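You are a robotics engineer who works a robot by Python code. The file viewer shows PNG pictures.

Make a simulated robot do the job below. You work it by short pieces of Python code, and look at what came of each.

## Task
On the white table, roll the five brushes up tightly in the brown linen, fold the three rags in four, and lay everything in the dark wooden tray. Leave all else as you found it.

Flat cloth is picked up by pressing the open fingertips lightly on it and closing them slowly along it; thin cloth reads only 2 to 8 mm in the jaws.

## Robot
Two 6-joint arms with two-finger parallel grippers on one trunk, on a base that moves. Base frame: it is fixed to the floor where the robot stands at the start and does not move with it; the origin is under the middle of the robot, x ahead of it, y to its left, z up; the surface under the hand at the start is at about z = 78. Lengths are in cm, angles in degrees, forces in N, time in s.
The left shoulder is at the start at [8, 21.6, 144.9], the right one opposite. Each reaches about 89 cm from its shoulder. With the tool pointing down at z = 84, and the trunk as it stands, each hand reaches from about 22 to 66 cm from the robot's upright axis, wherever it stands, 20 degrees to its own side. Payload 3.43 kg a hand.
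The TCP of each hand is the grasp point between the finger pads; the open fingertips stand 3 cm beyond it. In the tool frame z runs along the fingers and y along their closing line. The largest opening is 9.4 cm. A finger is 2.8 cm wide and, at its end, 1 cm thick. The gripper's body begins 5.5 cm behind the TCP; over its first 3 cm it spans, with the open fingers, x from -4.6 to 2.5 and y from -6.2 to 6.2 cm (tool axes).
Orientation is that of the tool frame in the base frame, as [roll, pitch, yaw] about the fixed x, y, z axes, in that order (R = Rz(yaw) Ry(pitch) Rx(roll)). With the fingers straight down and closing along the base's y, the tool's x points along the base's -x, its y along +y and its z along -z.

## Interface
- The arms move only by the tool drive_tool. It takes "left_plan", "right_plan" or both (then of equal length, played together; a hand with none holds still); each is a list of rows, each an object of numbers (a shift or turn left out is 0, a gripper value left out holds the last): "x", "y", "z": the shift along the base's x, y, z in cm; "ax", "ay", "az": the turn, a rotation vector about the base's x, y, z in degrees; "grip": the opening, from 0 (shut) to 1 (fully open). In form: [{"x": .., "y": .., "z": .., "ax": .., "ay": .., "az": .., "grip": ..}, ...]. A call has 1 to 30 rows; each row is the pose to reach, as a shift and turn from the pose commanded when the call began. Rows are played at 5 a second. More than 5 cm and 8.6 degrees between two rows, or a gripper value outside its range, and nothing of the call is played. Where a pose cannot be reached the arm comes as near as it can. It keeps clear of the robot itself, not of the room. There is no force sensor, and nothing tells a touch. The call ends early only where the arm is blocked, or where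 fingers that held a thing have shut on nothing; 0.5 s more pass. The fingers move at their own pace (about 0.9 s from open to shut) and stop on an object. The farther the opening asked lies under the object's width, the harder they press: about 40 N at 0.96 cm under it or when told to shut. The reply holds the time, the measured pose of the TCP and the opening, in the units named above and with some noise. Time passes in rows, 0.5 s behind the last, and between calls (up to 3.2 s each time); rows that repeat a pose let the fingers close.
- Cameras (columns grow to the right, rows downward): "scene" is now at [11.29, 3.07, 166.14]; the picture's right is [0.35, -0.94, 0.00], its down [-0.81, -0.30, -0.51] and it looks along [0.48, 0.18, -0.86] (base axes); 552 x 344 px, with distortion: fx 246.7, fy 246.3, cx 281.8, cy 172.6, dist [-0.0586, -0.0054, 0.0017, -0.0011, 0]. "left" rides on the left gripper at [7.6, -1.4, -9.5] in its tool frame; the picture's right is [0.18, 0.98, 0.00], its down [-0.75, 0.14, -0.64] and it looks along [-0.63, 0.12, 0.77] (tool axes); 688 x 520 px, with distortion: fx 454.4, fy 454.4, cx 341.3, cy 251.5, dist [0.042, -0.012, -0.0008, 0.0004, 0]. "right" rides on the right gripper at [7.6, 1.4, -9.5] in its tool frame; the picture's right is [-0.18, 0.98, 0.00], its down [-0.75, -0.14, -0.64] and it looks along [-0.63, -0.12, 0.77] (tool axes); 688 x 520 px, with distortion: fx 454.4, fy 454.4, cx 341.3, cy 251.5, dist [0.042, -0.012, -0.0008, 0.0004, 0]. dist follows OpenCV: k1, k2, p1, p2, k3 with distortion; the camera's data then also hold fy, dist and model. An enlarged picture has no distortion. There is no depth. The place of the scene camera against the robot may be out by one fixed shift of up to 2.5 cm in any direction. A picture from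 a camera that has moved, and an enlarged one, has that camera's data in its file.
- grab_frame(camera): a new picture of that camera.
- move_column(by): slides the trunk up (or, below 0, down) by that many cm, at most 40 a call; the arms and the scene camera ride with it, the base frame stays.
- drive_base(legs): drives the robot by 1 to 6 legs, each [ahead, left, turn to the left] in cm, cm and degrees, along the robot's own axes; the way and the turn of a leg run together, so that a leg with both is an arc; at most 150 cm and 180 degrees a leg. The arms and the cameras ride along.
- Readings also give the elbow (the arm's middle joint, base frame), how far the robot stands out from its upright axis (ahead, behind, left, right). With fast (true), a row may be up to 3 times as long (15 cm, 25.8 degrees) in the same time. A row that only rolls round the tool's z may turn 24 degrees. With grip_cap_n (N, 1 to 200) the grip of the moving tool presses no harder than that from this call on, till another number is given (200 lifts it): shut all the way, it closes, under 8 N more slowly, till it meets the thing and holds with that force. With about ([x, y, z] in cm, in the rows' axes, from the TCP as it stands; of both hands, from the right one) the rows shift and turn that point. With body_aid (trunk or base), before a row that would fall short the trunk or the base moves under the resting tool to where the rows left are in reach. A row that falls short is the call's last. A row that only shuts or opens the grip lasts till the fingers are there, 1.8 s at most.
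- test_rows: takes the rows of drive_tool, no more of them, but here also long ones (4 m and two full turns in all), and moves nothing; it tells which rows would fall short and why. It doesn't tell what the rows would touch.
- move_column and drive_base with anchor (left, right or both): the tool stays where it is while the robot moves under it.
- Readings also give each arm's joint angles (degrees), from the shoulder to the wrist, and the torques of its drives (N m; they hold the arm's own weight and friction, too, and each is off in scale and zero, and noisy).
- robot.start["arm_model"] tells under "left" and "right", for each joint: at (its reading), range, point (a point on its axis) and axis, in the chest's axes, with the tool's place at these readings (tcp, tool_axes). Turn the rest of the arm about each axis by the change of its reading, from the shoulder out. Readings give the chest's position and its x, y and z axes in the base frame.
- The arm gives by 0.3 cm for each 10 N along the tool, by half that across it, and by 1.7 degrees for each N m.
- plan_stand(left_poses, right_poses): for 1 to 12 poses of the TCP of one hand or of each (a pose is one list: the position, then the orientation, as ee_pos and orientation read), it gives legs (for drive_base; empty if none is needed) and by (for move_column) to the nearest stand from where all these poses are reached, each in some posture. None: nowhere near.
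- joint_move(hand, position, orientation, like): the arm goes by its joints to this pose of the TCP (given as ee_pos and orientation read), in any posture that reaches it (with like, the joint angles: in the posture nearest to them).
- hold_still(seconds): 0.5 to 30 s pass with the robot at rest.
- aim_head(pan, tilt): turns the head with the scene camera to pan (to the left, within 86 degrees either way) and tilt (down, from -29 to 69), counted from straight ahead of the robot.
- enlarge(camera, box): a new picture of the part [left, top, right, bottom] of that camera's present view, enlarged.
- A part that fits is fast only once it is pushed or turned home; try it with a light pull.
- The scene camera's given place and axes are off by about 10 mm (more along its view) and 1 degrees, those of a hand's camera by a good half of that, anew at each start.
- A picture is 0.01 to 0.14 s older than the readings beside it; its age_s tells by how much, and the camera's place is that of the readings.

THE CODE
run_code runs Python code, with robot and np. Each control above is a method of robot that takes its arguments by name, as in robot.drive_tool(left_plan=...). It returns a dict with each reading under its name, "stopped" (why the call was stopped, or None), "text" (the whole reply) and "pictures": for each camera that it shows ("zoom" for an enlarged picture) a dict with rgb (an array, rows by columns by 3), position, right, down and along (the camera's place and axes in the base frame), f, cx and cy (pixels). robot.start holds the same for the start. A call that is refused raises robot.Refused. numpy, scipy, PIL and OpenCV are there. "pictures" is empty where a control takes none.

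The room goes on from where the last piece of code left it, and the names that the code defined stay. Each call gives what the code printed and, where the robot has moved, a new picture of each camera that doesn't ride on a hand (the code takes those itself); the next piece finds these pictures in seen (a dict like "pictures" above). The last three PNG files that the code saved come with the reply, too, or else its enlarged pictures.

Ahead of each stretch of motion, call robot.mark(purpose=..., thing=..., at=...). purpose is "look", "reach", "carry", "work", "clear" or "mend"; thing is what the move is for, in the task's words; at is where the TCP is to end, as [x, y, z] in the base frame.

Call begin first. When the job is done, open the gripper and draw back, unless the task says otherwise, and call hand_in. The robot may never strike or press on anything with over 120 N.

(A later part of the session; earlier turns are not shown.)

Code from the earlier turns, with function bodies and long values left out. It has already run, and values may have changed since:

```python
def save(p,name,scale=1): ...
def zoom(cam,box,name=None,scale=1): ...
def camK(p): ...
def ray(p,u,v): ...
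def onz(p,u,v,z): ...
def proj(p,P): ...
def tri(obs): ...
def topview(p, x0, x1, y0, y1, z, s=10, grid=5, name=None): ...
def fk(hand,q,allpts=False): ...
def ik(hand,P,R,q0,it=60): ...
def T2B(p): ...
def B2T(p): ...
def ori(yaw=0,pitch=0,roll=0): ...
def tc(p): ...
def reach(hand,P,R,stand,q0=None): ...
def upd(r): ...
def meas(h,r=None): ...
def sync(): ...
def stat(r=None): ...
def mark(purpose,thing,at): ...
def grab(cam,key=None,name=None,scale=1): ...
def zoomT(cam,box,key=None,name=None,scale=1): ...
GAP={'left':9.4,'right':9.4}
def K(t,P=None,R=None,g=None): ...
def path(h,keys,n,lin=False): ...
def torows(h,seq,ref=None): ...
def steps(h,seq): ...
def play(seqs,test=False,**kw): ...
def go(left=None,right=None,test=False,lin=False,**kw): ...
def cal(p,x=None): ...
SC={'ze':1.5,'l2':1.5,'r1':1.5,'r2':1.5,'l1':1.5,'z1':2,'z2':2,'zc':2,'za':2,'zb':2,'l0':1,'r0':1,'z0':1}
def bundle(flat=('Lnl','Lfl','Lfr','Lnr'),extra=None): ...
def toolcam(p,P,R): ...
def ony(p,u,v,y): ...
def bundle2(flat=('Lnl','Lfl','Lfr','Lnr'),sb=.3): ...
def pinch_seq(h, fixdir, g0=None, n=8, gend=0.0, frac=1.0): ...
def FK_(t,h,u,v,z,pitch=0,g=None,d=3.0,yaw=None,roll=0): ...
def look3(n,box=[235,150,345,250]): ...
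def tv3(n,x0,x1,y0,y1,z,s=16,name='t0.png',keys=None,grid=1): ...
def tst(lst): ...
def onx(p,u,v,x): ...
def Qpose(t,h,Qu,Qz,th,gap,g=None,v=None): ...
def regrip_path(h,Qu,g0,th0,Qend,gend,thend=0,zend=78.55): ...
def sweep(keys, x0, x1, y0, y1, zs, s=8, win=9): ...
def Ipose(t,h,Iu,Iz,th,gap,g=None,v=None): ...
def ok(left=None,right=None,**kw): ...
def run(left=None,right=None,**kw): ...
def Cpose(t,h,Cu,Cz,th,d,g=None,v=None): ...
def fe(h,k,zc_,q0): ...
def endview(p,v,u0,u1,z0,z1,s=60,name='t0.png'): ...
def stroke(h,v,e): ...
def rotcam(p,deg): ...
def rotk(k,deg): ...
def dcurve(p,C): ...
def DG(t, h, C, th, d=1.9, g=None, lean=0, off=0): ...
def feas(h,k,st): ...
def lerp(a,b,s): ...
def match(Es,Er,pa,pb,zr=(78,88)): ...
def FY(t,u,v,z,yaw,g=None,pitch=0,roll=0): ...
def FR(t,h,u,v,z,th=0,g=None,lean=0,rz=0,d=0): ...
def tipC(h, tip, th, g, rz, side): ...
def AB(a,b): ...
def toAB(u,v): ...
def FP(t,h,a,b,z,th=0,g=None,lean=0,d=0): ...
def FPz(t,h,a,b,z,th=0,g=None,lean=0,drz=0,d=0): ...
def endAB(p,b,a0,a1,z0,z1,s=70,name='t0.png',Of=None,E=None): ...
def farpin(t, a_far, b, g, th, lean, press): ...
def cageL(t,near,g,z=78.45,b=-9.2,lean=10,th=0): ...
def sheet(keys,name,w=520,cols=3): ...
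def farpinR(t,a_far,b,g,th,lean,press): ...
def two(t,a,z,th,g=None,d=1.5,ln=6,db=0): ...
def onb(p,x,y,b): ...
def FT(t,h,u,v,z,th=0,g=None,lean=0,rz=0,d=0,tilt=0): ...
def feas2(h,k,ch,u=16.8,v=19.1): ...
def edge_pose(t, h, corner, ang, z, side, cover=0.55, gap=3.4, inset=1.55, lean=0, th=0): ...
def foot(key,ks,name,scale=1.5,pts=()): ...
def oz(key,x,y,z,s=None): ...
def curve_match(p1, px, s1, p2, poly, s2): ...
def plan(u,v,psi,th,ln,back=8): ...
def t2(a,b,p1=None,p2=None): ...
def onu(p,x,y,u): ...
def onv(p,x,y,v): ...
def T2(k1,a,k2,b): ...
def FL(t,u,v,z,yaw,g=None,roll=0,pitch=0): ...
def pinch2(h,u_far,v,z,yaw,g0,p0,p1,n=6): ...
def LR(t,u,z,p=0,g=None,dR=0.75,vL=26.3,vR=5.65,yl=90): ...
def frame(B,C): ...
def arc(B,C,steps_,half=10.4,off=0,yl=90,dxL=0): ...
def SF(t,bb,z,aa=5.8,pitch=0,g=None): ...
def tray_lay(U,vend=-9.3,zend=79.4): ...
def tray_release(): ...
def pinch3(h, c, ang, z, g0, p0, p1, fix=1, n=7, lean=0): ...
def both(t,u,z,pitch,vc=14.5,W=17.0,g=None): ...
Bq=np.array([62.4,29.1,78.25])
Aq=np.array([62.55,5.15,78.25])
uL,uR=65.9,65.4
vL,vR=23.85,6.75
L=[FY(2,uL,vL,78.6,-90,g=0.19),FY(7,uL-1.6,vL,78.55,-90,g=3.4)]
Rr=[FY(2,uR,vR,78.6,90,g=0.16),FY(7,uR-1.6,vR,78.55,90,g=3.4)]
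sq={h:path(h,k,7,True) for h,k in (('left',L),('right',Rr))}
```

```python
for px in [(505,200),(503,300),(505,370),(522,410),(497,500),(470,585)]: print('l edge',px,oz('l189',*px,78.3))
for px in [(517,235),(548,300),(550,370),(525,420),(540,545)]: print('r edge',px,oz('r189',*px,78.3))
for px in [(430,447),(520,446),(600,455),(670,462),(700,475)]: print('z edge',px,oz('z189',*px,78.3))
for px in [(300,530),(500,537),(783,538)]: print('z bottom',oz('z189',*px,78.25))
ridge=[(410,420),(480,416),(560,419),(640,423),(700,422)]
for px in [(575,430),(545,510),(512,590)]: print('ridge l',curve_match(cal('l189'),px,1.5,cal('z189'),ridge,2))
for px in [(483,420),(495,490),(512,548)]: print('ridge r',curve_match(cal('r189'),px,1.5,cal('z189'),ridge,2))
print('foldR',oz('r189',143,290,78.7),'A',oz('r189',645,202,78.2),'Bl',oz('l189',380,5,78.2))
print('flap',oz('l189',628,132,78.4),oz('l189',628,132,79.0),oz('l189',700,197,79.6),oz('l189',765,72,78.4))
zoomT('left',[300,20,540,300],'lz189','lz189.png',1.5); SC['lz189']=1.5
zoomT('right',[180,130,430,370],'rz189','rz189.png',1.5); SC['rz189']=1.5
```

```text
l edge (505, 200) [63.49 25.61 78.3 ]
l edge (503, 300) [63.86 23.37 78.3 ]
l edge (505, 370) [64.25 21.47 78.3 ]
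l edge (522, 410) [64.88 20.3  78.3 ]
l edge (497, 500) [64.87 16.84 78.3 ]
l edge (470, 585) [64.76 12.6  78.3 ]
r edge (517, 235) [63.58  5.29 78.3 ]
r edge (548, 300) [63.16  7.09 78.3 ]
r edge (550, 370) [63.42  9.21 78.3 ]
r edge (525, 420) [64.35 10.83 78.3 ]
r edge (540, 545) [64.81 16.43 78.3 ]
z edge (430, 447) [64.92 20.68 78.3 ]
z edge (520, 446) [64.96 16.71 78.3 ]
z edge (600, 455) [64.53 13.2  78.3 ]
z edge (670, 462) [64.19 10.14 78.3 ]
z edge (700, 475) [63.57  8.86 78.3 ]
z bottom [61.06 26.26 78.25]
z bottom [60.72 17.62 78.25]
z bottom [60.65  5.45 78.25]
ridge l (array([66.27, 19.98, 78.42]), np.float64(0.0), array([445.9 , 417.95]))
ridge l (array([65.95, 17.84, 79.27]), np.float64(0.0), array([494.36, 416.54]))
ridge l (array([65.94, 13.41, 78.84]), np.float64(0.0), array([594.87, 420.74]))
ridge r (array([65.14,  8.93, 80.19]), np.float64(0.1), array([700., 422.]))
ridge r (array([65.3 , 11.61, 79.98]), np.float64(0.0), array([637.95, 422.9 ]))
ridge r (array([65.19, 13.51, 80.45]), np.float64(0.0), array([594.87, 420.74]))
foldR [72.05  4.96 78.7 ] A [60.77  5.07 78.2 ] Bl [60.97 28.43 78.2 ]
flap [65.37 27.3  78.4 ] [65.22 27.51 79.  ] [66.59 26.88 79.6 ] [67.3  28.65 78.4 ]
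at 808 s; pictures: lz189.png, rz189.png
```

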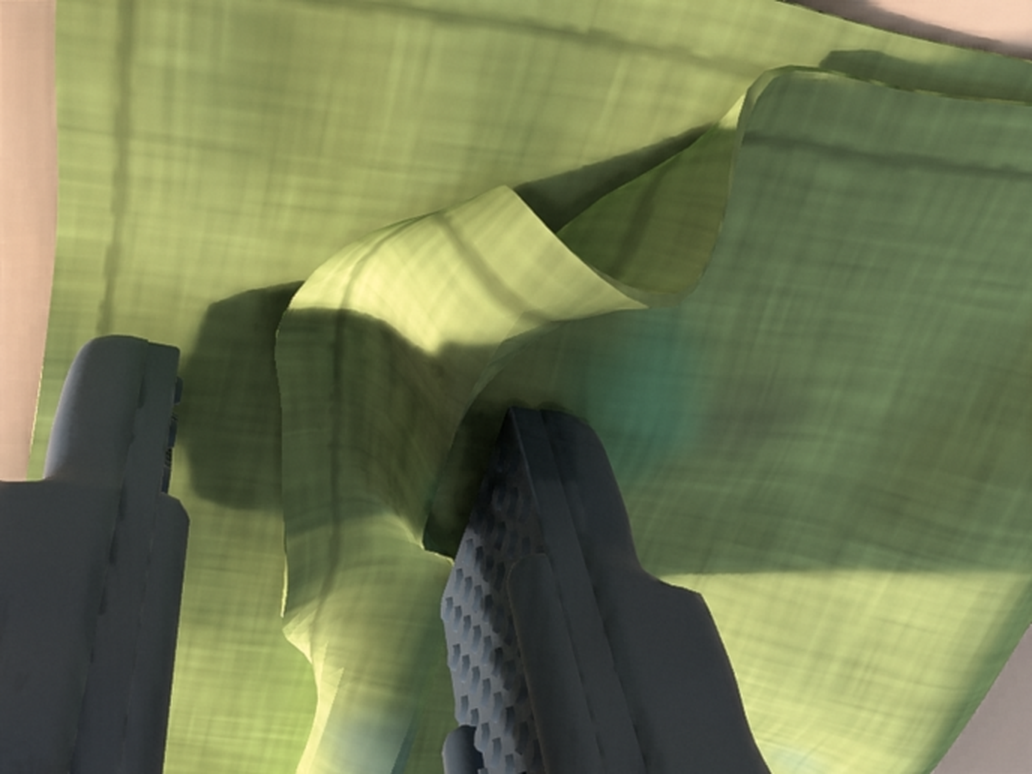

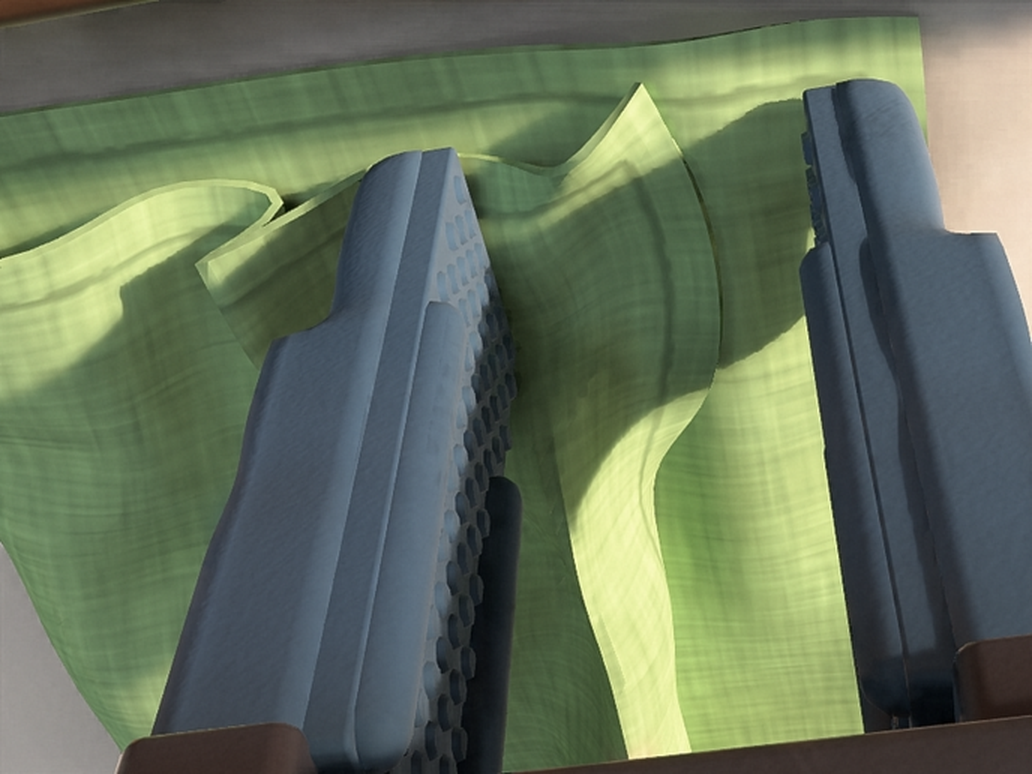

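```python
def spread(h,uc,v,g0,g1,z,yaw,n=8):
    seq=[]
    gs=np.linspace(g0,g1,n+1)
    for i in range(1,n+2):
        gm=gs[i-1]
        k=FY(0,uc-(gm-g0)/2,v,z+1e-3*i,yaw,pitch=-0.3)
        seq.append((k['P'],k['R'],gs[min(i,n)]))
    return seq
L=[FY(2,64.4,23.9,80.6,-90,g=3.4),FY(5,67.6,24.4,81.0,-90,g=6.2),FY(8,67.8,24.4,79.0,-90,g=6.2,pitch=-0.3),FY(11,67.8,24.4,78.02,-90,g=6.2,pitch=-0.3)]
Rr=[FY(2,63.9,6.8,80.6,90,g=3.4),FY(5,67.1,7.3,81.0,90,g=6.2),FY(8,67.3,7.3,79.0,90,g=6.2,pitch=-0.3),FY(11,67.3,7.3,78.02,90,g=6.2,pitch=-0.3)]
mark('work','green rag',Rr[-1]['P'])
run(L,Rr)
grab('left','l190a','l190a.png',1.5); grab('right','r190a','r190a.png',1.5); stat()
```

```text
left [67.81 24.36 81.26] zax [-0.   -0.01 -1.  ] xax [ 0.    1.   -0.01] gap 6.24 q [-21  17   0  73   0 -90 -70] tq [-0.49, 12.27, 0.19, 6.75, 0.01, 0.16, 0.06]
right [67.31  7.32 81.26] zax [-0.01 -0.   -1.  ] xax [-0. -1.  0.] gap 6.24 q [-13  13   0  78   0 -92 -77] tq [0.15, 10.11, -0.82, 5.63, -0.02, -0.04, 0.03]
t 810.3 stopped None chest [ 16.71  19.11 138.93] [12.09, 22.26, 12.7]
at 810 s; pictures: scene, l190a.png, r190a.png
```

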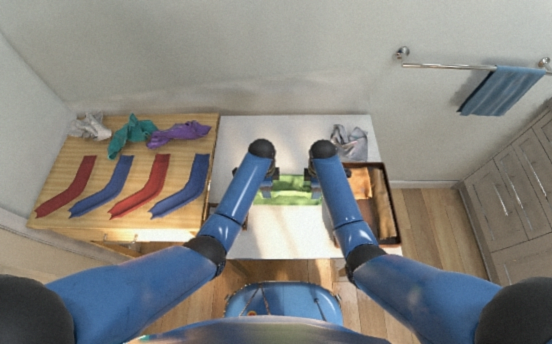

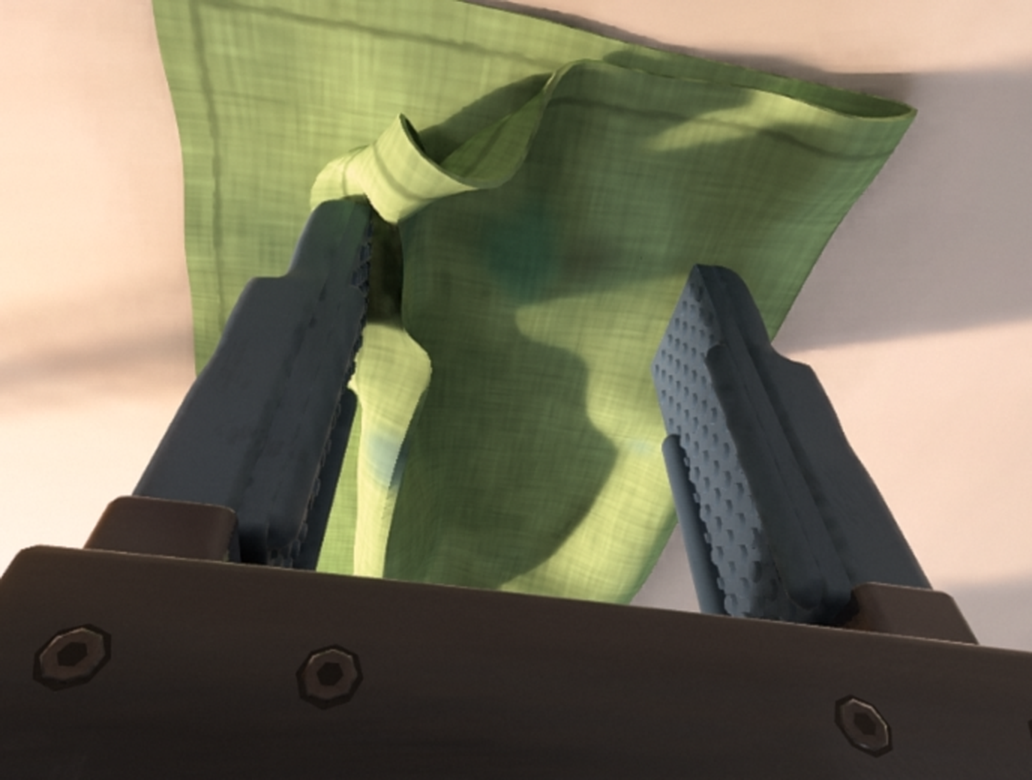

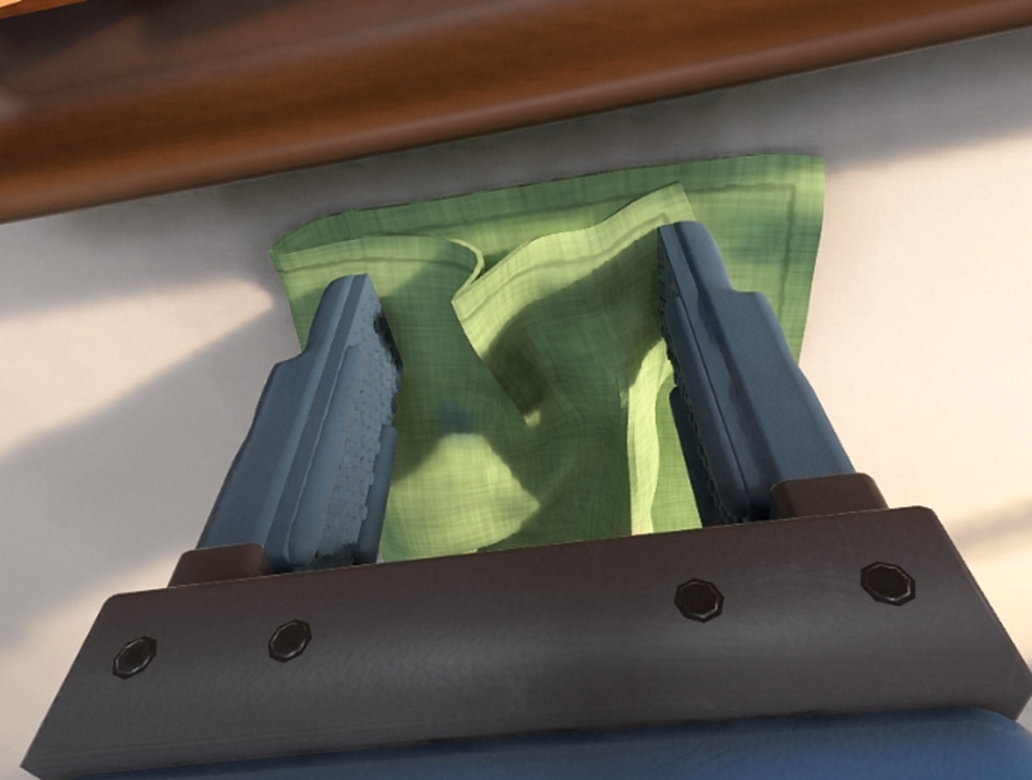

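```python
play({'left':spread('left',67.8,24.4,6.2,9.35,78.03,-90),'right':spread('right',67.3,7.3,6.2,9.1,78.03,90)}); stat()
look3(190,[240,140,345,225])
```

```text
left [66.31 24.33 81.28] zax [-0.   -0.01 -1.  ] xax [ 0.    1.   -0.01] gap 9.32 q [-21  15   0  76   0 -91 -69] tq [-0.81, 10.82, 0.07, 7.56, 0.01, -0.12, 0.0]
right [65.95  7.41 81.26] zax [-0.   -0.01 -1.  ] xax [ 0.   -1.    0.01] gap 9.04 q [-14  11   0  82   0 -93 -76] tq [0.27, 9.43, -0.86, 5.05, 0.05, -0.14, 0.04]
t 812.5 stopped None chest [ 16.75  19.11 138.92] [12.09, 22.26, 12.7]
at 813 s; pictures: scene, l190.png, r190.png, z190.png
```

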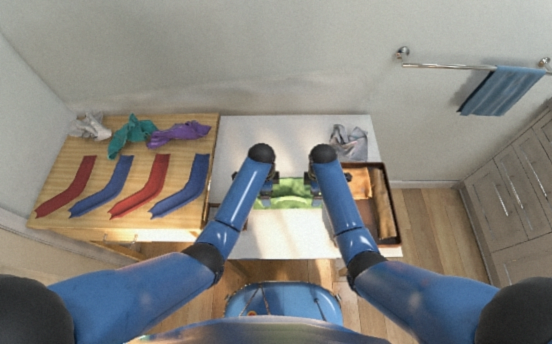

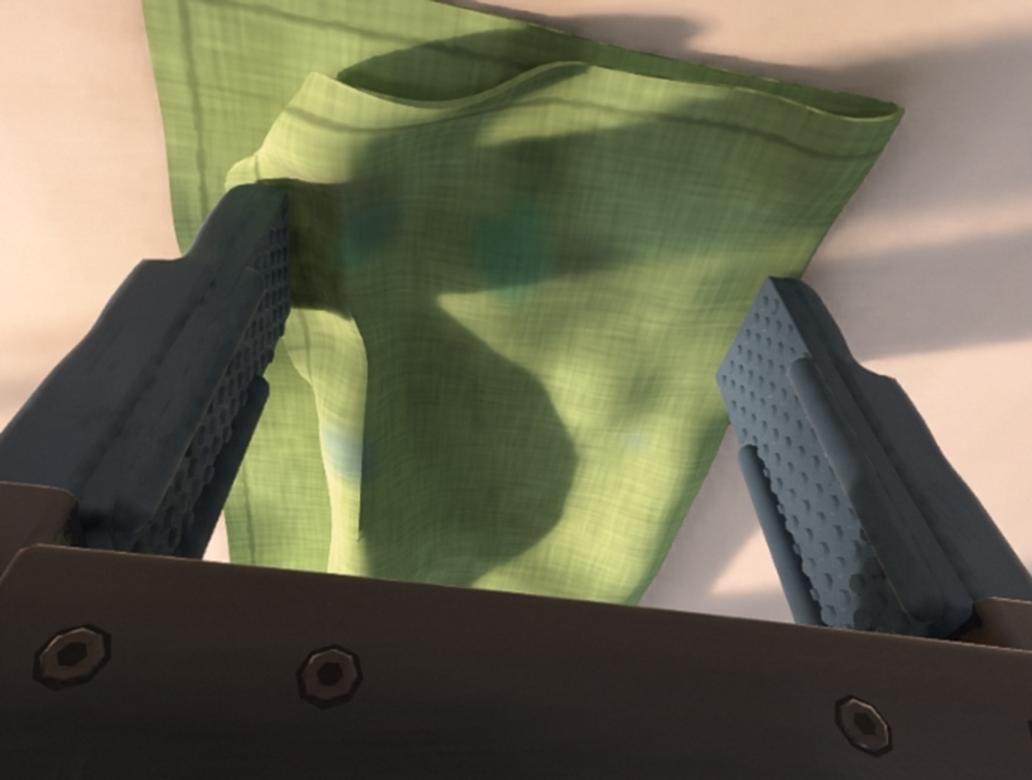

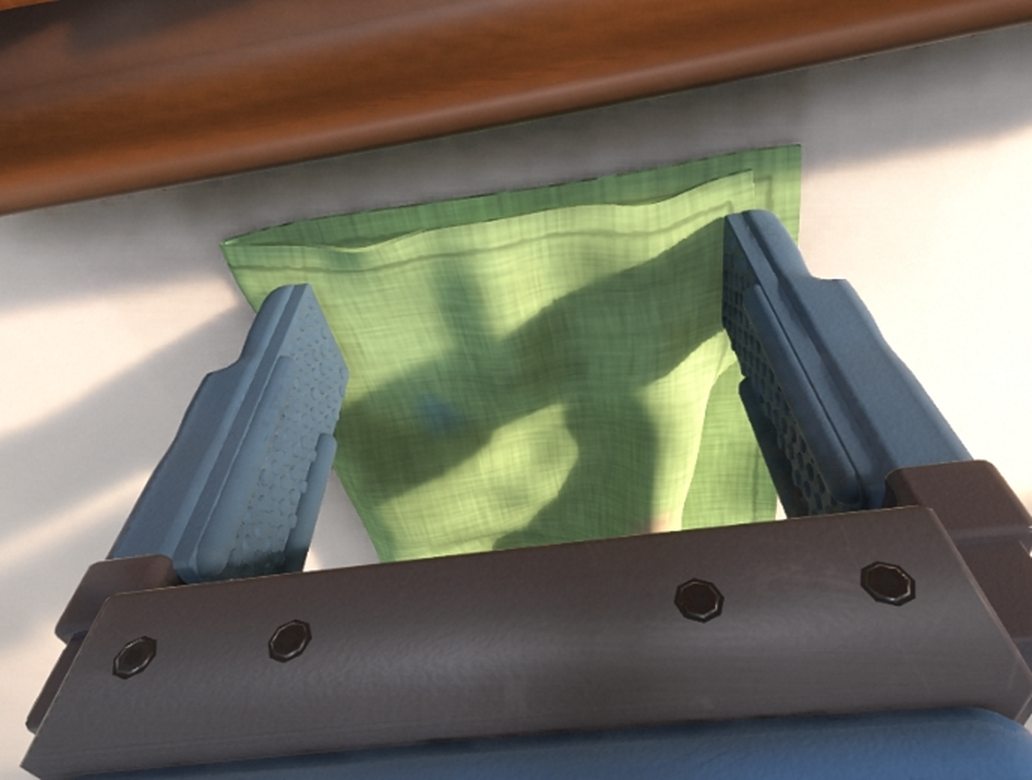

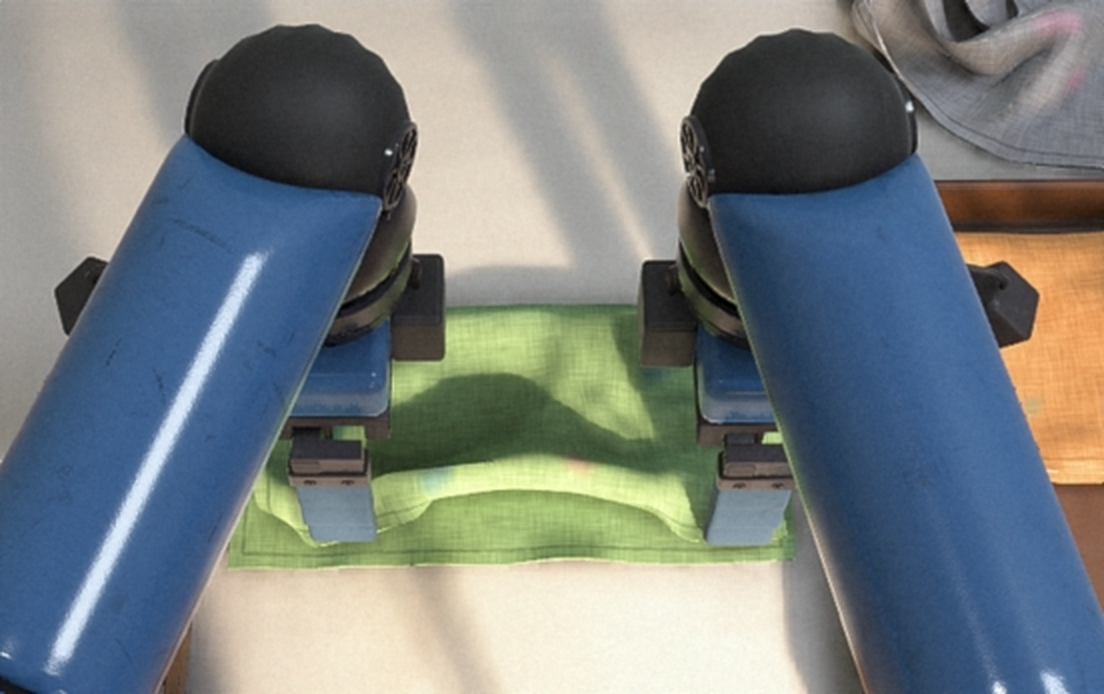

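```python
L=[FY(3,66.3,24.5,80.5,-90,g=9.35),FY(7,65.5,26,85.5,-90,g=7)]
Rr=[FY(3,65.9,7.4,80.5,90,g=9.1),FY(7,65.5,7.0,85.5,90,g=6.5)]
mark('clear','green rag',Rr[-1]['P'])
run(L,Rr); stat()
look3(191,[240,140,345,225])
```

```text
left [65.52 25.98 88.63] zax [ 0.  0. -1.] xax [0. 1. 0.] gap 7.02 q [ -20   13    0   92    0 -105  -70] tq [-0.67, 12.31, 0.04, 8.63, 0.0, -0.09, 0.01]
right [65.48  7.09 88.59] zax [ 0. -0. -1.] xax [ 0. -1.  0.] gap 6.45 q [ -13   10    0   96    0 -106  -77] tq [0.33, 10.96, -0.84, 5.86, -0.03, 0.01, 0.04]
t 814.5 stopped None chest [ 16.8   19.11 138.92] [12.09, 22.26, 12.7]
at 815 s; pictures: scene, l191.png, r191.png, z191.png
```

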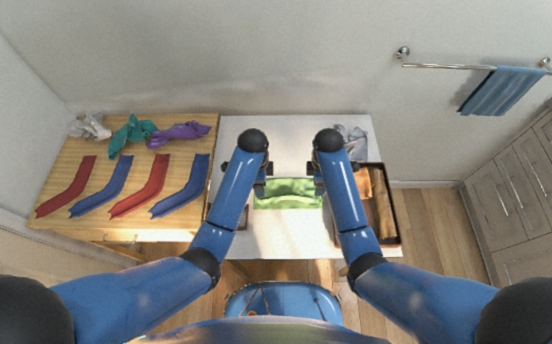

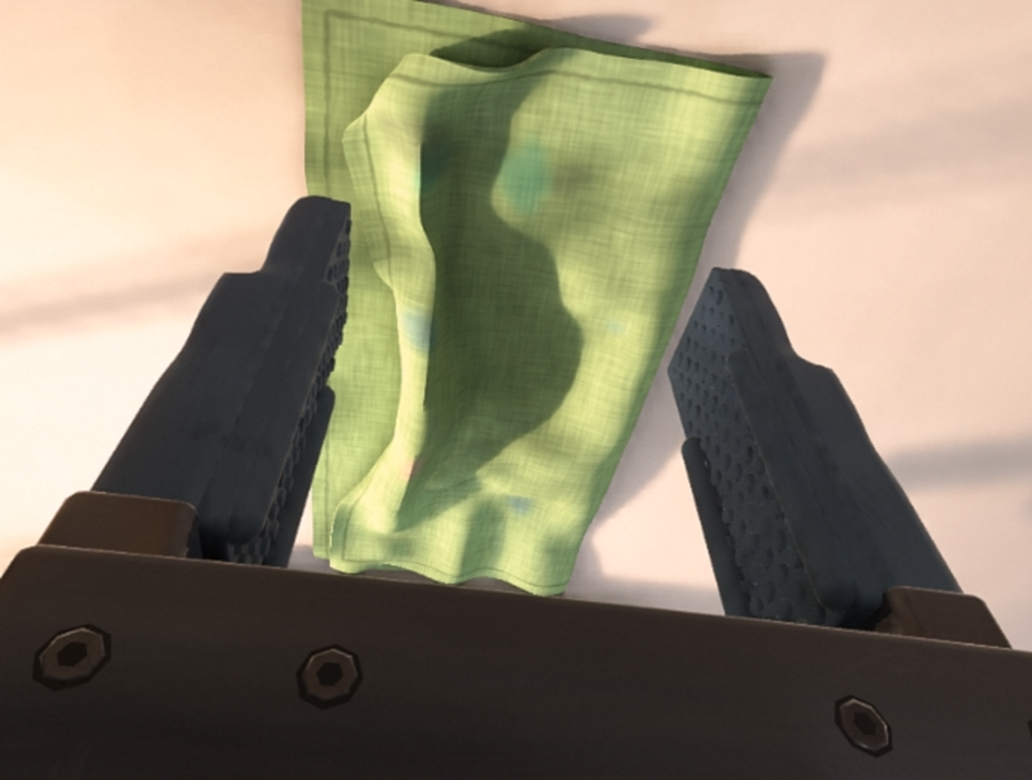

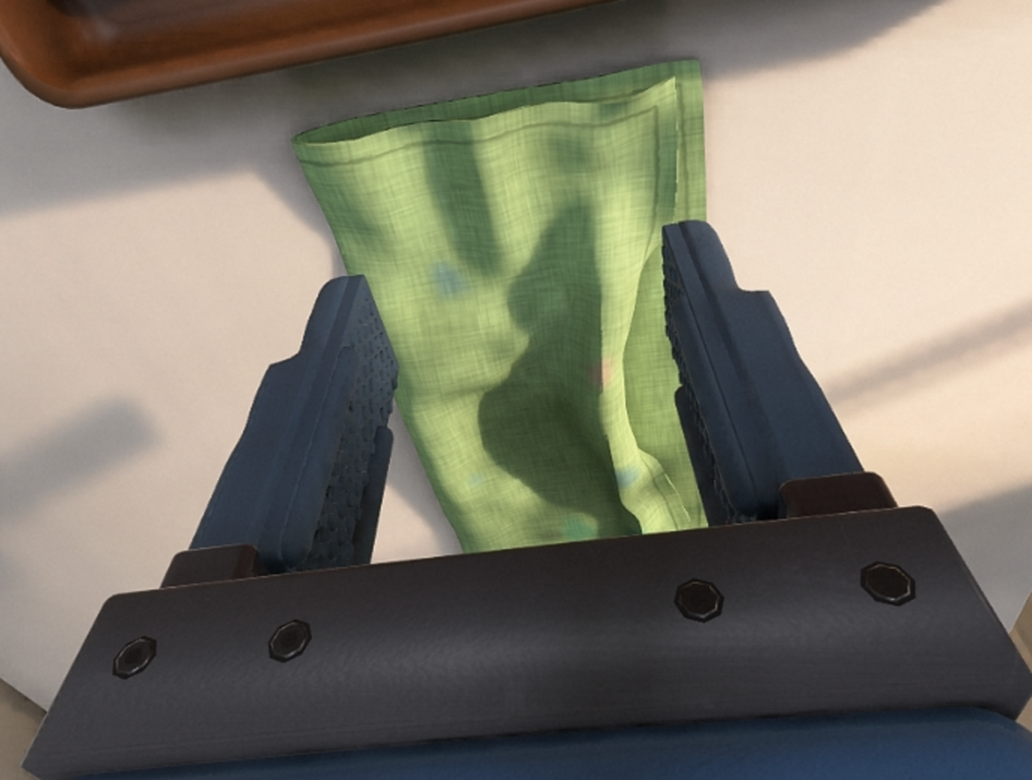

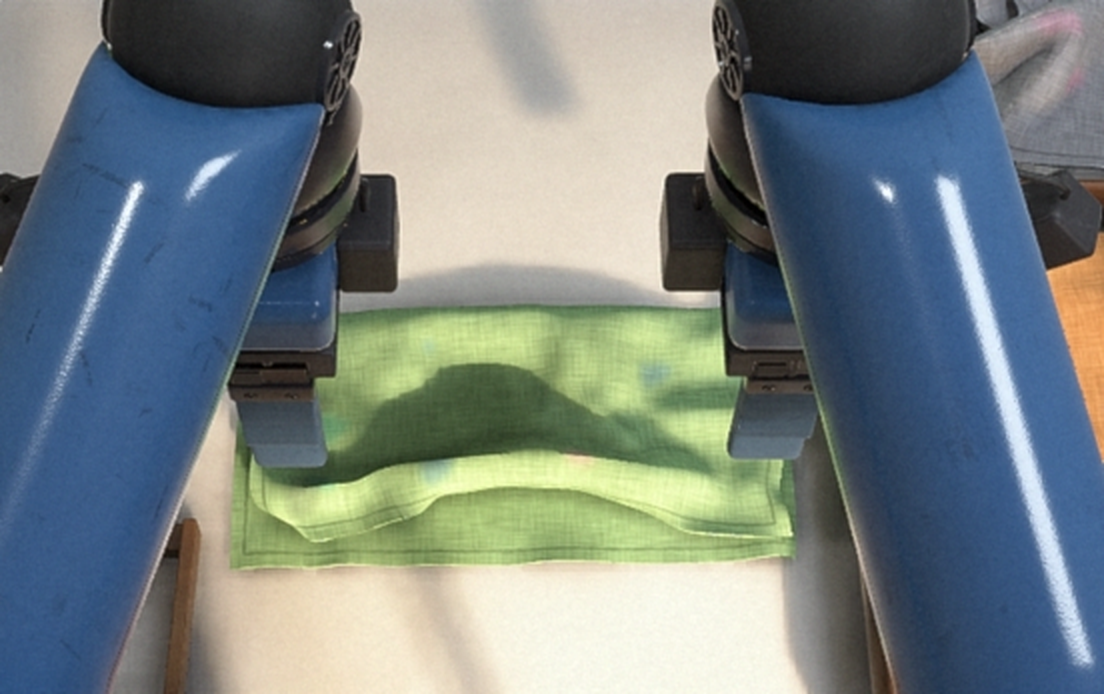

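```python
zoomT('left',[190,10,400,230],'lz191','lz191.png',1.5); SC['lz191']=1.5
zoomT('right',[330,150,500,370],'rz191','rz191.png',1.5); SC['rz191']=1.5
zoomT('scene',[260,182,322,212],'y191','y191.png',2); SC['y191']=2
for n,px,z in [('B',(231,568),78.25),('mid',(520,563),78.25),('A',(795,555),78.25),('Ctop',(790,535),78.4),('foldmid',(540,305),79.0),('hem',(520,487),78.4),('hem2',(320,541),78.3),('Ecut',(255,505),78.3)]: print(n,oz('z191',*px,z))
print(oz('l191',770,75,78.5),oz('l191',303,2,78.2),oz('l191',345,130,78.3),oz('l191',410,55,78.4),oz('r191',293,140,78.6),oz('r191',700,62,78.2))
print(T2('l191',(408,465),'z191',(580,459)),T2('r191',(603,372),'z191',(580,459)),T2('l191',(417,328),'z191',(435,468)),T2('r191',(628,478),'l191',(417,328)))
```

```text
B [59.33 29.14 78.25]
mid [59.54 16.78 78.25]
A [59.88  5.   78.25]
Ctop [60.73  5.17 78.4 ]
foldmid [71.62 15.73 79.  ]
hem [62.98 16.74 78.4 ]
hem2 [60.53 25.37 78.3 ]
Ecut [62.2  28.26 78.3 ]
[71.48 29.21 78.5 ] [59.44 28.59 78.2 ] [60.56 25.63 78.3 ] [62.17 27.94 78.4 ] [71.86  4.82 78.6 ] [59.92  4.92 78.2 ]
(array([63.54, 14.19, 80.11]), [0.02, 0.02]) (array([63.66, 14.19, 79.96]), [0.04, 0.04]) (array([63.23, 20.41, 79.92]), [0.0, 0.0]) (array([63.21, 20.27, 79.73]), [0.01, 0.01])
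at 815 s; pictures: lz191.png, rz191.png, y191.png
```

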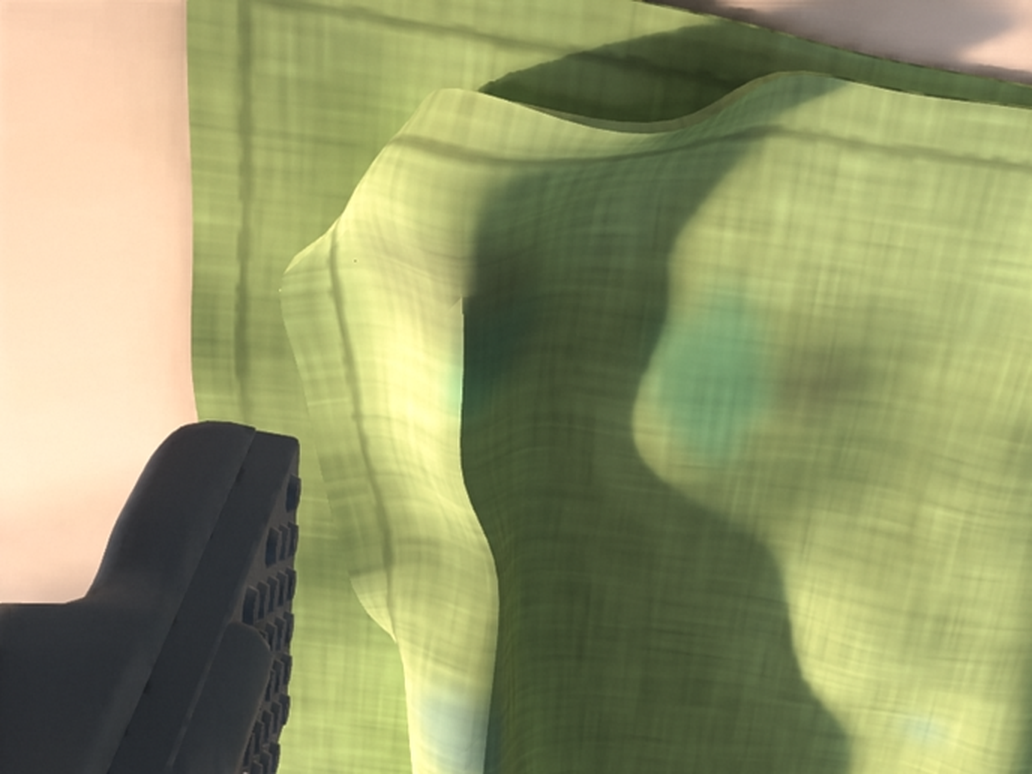

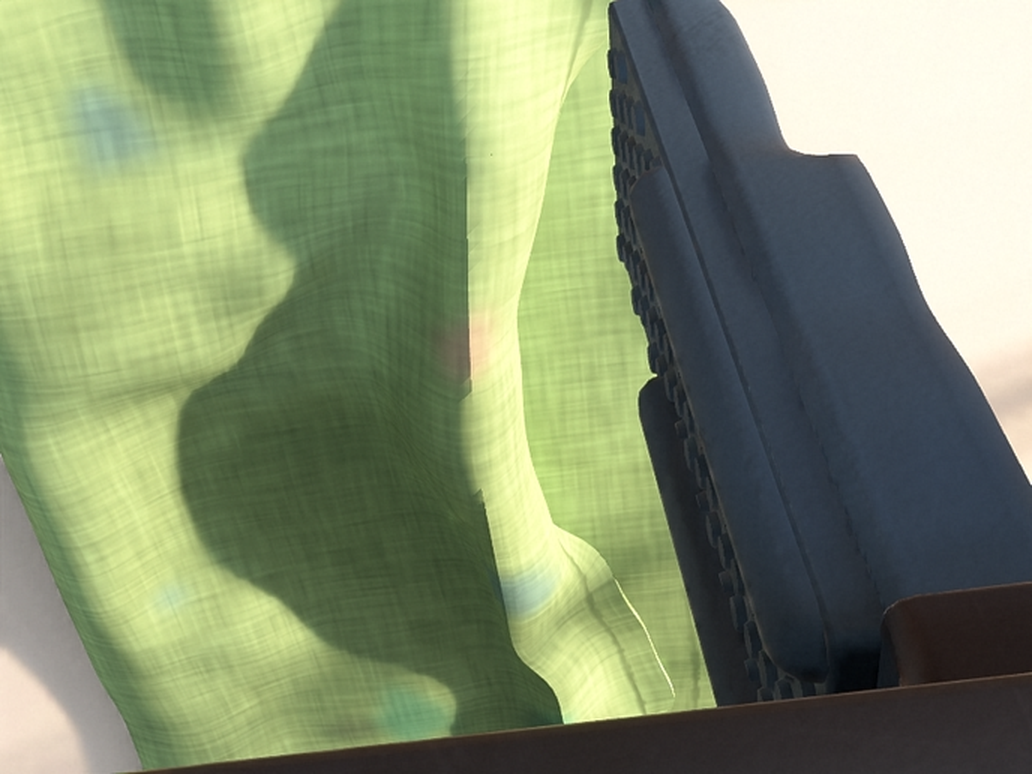

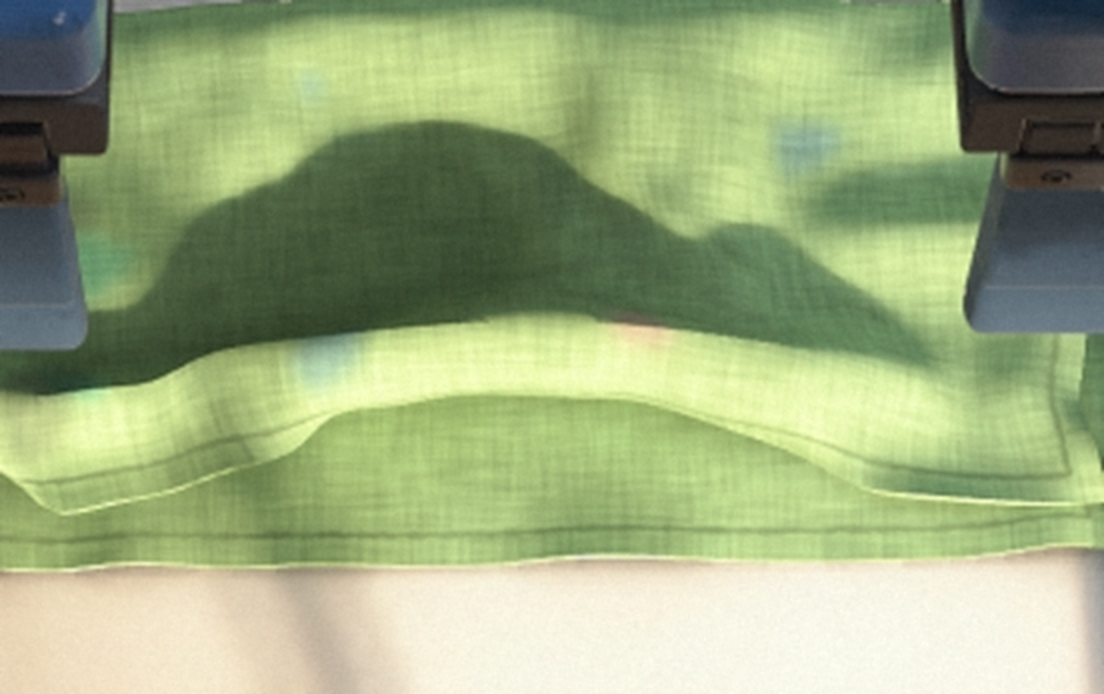

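```python
uc,vc=66.2,17.05
L=[FY(8,62,37,89,-90,g=3.4,pitch=8)]
Rr=[FY(6,65.9,11.5,85.3,47,g=6.0),FY(12,uc,vc,82.5,3,g=5.8),FY(15,uc,vc,79.2,1,g=5.8),FY(18,uc,vc,78.02,1,g=5.8)]
mark('reach','green rag',Rr[-1]['P'])
if run(L,Rr):
    play({'right':pinch_seq('right',[0,0,0],n=10)})
stat()
look3(192,[240,140,345,225])
```

```text
left [61.55 36.94 92.1 ] zax [ 0.14 -0.   -0.99] xax [-0.  1. -0.] gap 3.43 q [  -6    0    0  114   -1 -106  -84] tq [-0.41, 8.25, 0.49, 8.08, 0.0, 0.26, 0.03]
right [66.23 17.09 81.23] zax [-0.  0. -1.] xax [-1.   -0.01  0.  ] gap 0.32 q [-25  17   0  73   0 -90  24] tq [0.41, 11.43, -0.85, 5.21, 0.05, -0.01, 0.02]
t 824.7 stopped None chest [ 16.75  19.11 138.92] [12.08, 22.26, 12.7]
at 825 s; pictures: scene, l192.png, r192.png, z192.png
```

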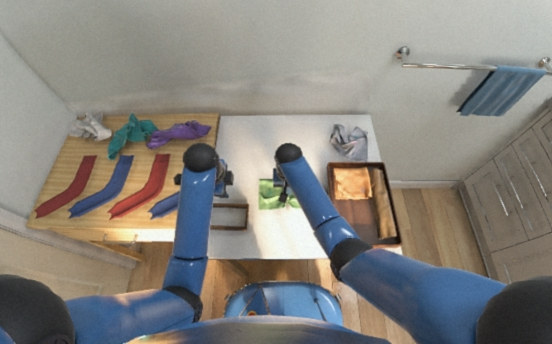

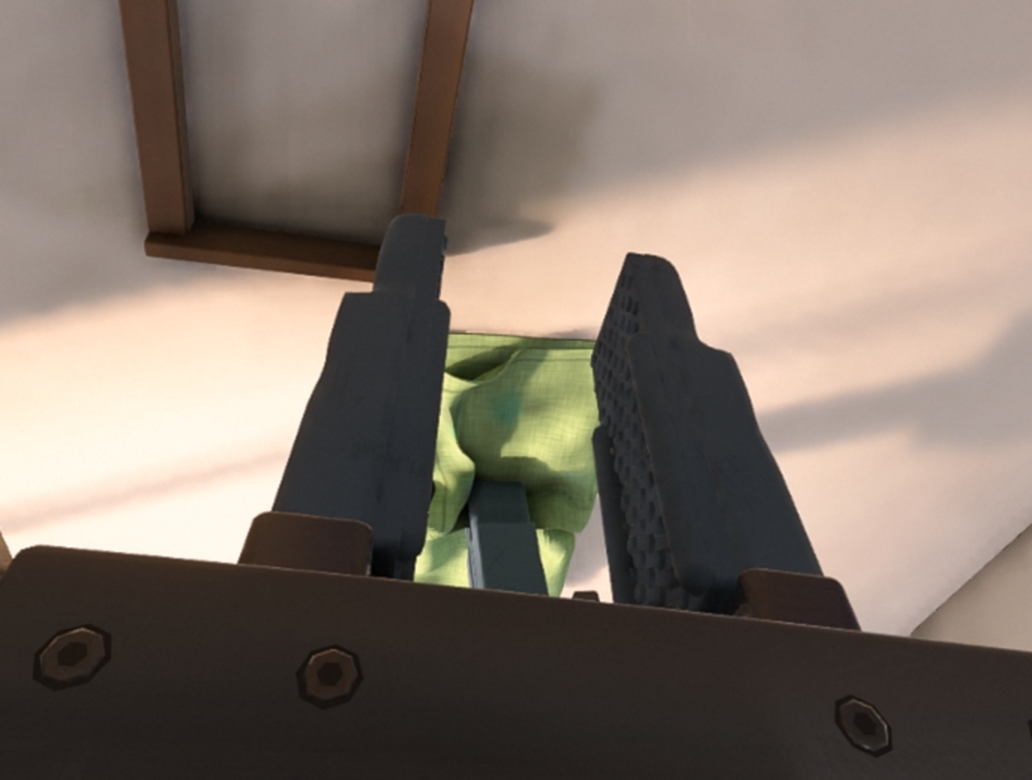

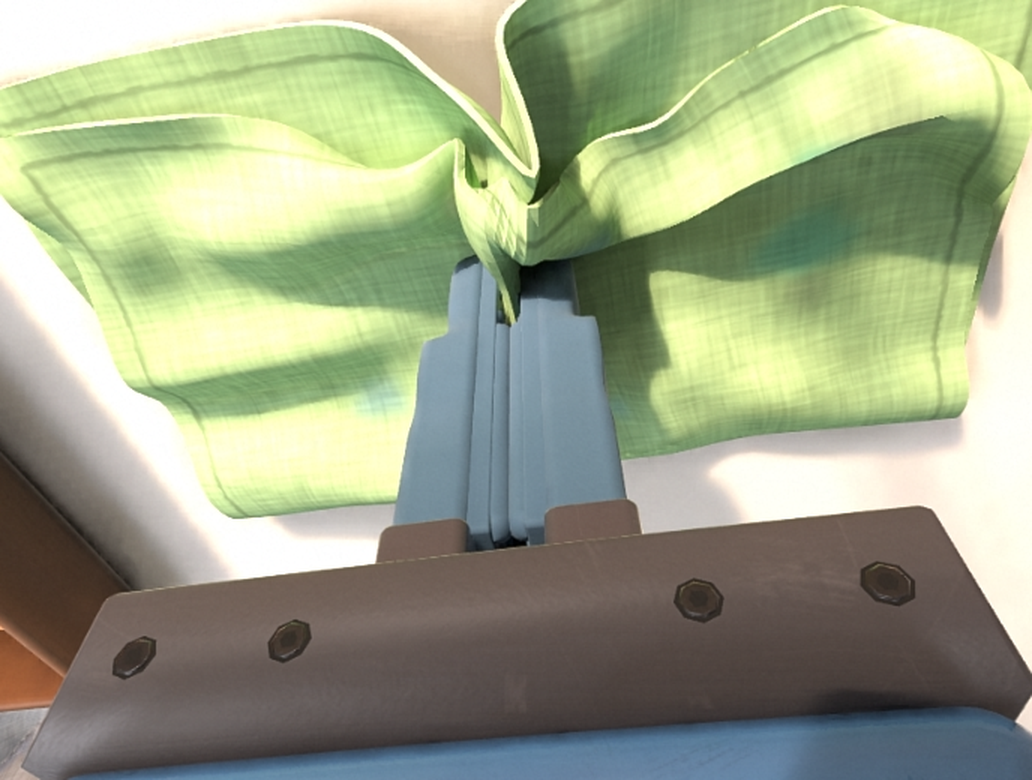

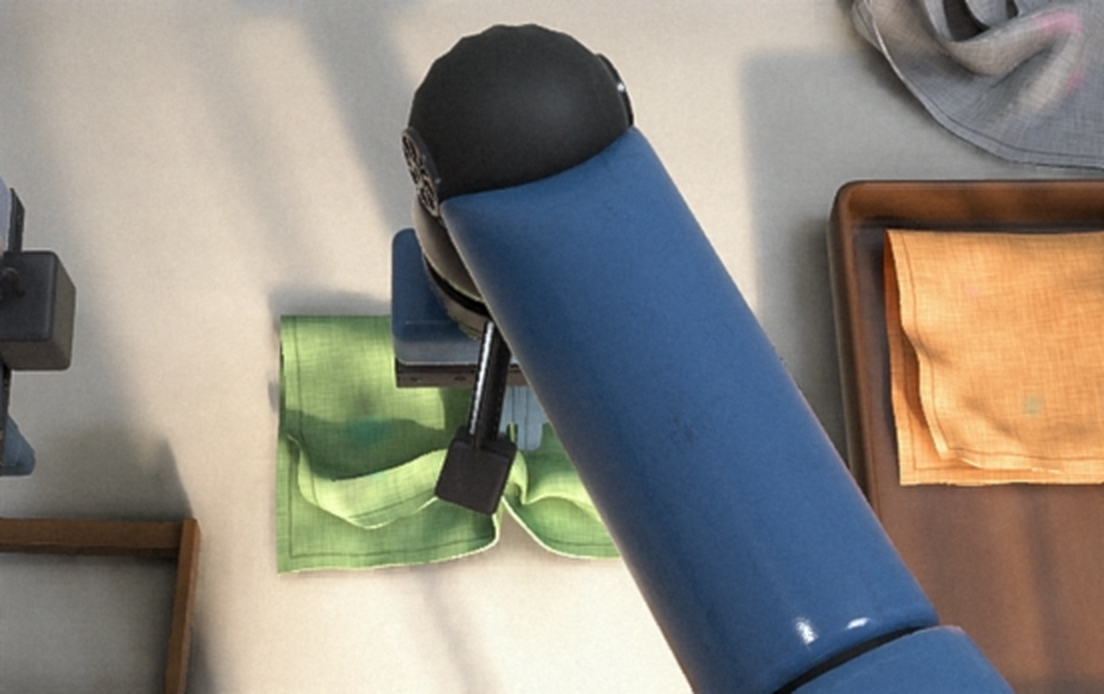

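```python
U=55.2
Rr=[FY(6,uc,vc,86,1),FY(10,63,15,89.6,1),FY(16,U,9,90,0)]
mark('carry','green rag',FL(0,U,-10.7,79.4,0,roll=40)['P'])
run(None,Rr); stat()
look3(193,[270,170,385,260])
```

```text
right hand would fall short: row 14, 15, 16 (row 14: joint 5 at its end (1 is at the shoulder); short by 2.1 cm and 0.0 degrees; the last pose is in reach with the trunk moved by 5.0 cm; with body_aid the robot looks for a place from which the rows are in reach)
Traceback (most recent call last):
  File "code328", line 5, in <module>
    run(None,Rr); stat()
    ~~~^^^^^^^^^
  File "code58", line 17, in run
    if not ok(left,right,**kw): raise Exception('plan refused')
                                ^^^^^^^^^^^^^^^^^^^^^^^^^^^^^^^
Exception: plan refused
at 825 s; pictures: scene
```

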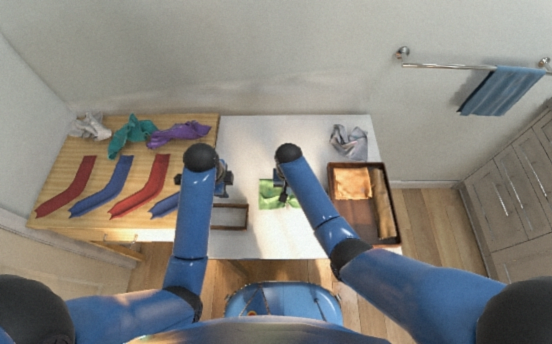

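```python
for p in [0,4,8]:
    print(p,[feas2('right',k,138.9) for k in [FY(0,U,9,90,0,pitch=p),FY(0,U,4.5,88.6,0,pitch=p),FY(0,U,-1,86.8,0,roll=10,pitch=p),FY(0,U,-5.5,83.6,0,roll=25,pitch=p),FL(0,U,-10.7,79.4,0,roll=40,pitch=p)]])
```

```text
0 [(array([ -21,   -2,    0,  119,    0, -115,   21]), np.float64(0.83)), (array([ -13,   -5,    0,  119,    0, -114,   13]), np.float64(0.0)), (array([   5,   -7,    0,  117,   11, -111,   -1]), np.float64(0.0)), (array([  23,   -4,    0,  105,   24, -110,  -17]), np.float64(0.0)), (array([  37,    5,    0,   83,   33, -111,  -32]), np.float64(0.0))]
4 [(array([ -22,   -4,    0,  121,   -2, -113,   21]), np.float64(0.0)), (array([ -14,   -7,    0,  121,   -1, -110,   13]), np.float64(0.0)), (array([   5,   -9,    0,  119,   11, -107,   -2]), np.float64(0.0)), (array([  24,   -6,    0,  107,   25, -106,  -19]), np.float64(0.0)), (array([  39,    3,    0,   85,   35, -110,  -35]), np.float64(0.0))]
8 [(array([ -23,   -7,    0,  123,   -3, -109,   22]), np.float64(0.0)), (array([ -14,  -10,    0,  123,   -2, -106,   14]), np.float64(0.0)), (array([   5,  -12,    0,  121,   11, -102,   -3]), np.float64(0.0)), (array([  25,   -8,    0,  109,   27, -103,  -21]), np.float64(0.0)), (array([  40,    2,    0,   87,   36, -108,  -37]), np.float64(0.0))]
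at 825 s; pictures: none, as the robot has not moved
```

```python
Rr=[FY(6,uc,vc,86,1),FY(10,63,15,89.6,1,pitch=2),FY(16,U,9,89.9,0,pitch=4)]
run(None,Rr); stat()
look3(193,[270,170,385,260])
```

```text
left [61.58 36.94 92.09] zax [ 0.14 -0.   -0.99] xax [-0.  1. -0.] gap 3.43 q [  -6    0    0  114   -1 -106  -84] tq [-0.4, 8.4, 0.1, 8.4, -0.05, 0.19, 0.03]
right [54.95  9.02 93.  ] zax [ 0.07  0.   -1.  ] xax [-1.    0.   -0.07] gap 0.32 q [ -22   -4    0  121   -2 -113   21] tq [0.27, 6.69, -0.96, 5.74, -0.1, 0.03, 0.03]
t 828.2 stopped None chest [ 16.78  19.1  138.92] [12.09, 22.26, 12.7]
at 829 s; pictures: scene, l193.png, r193.png, z193.png
```

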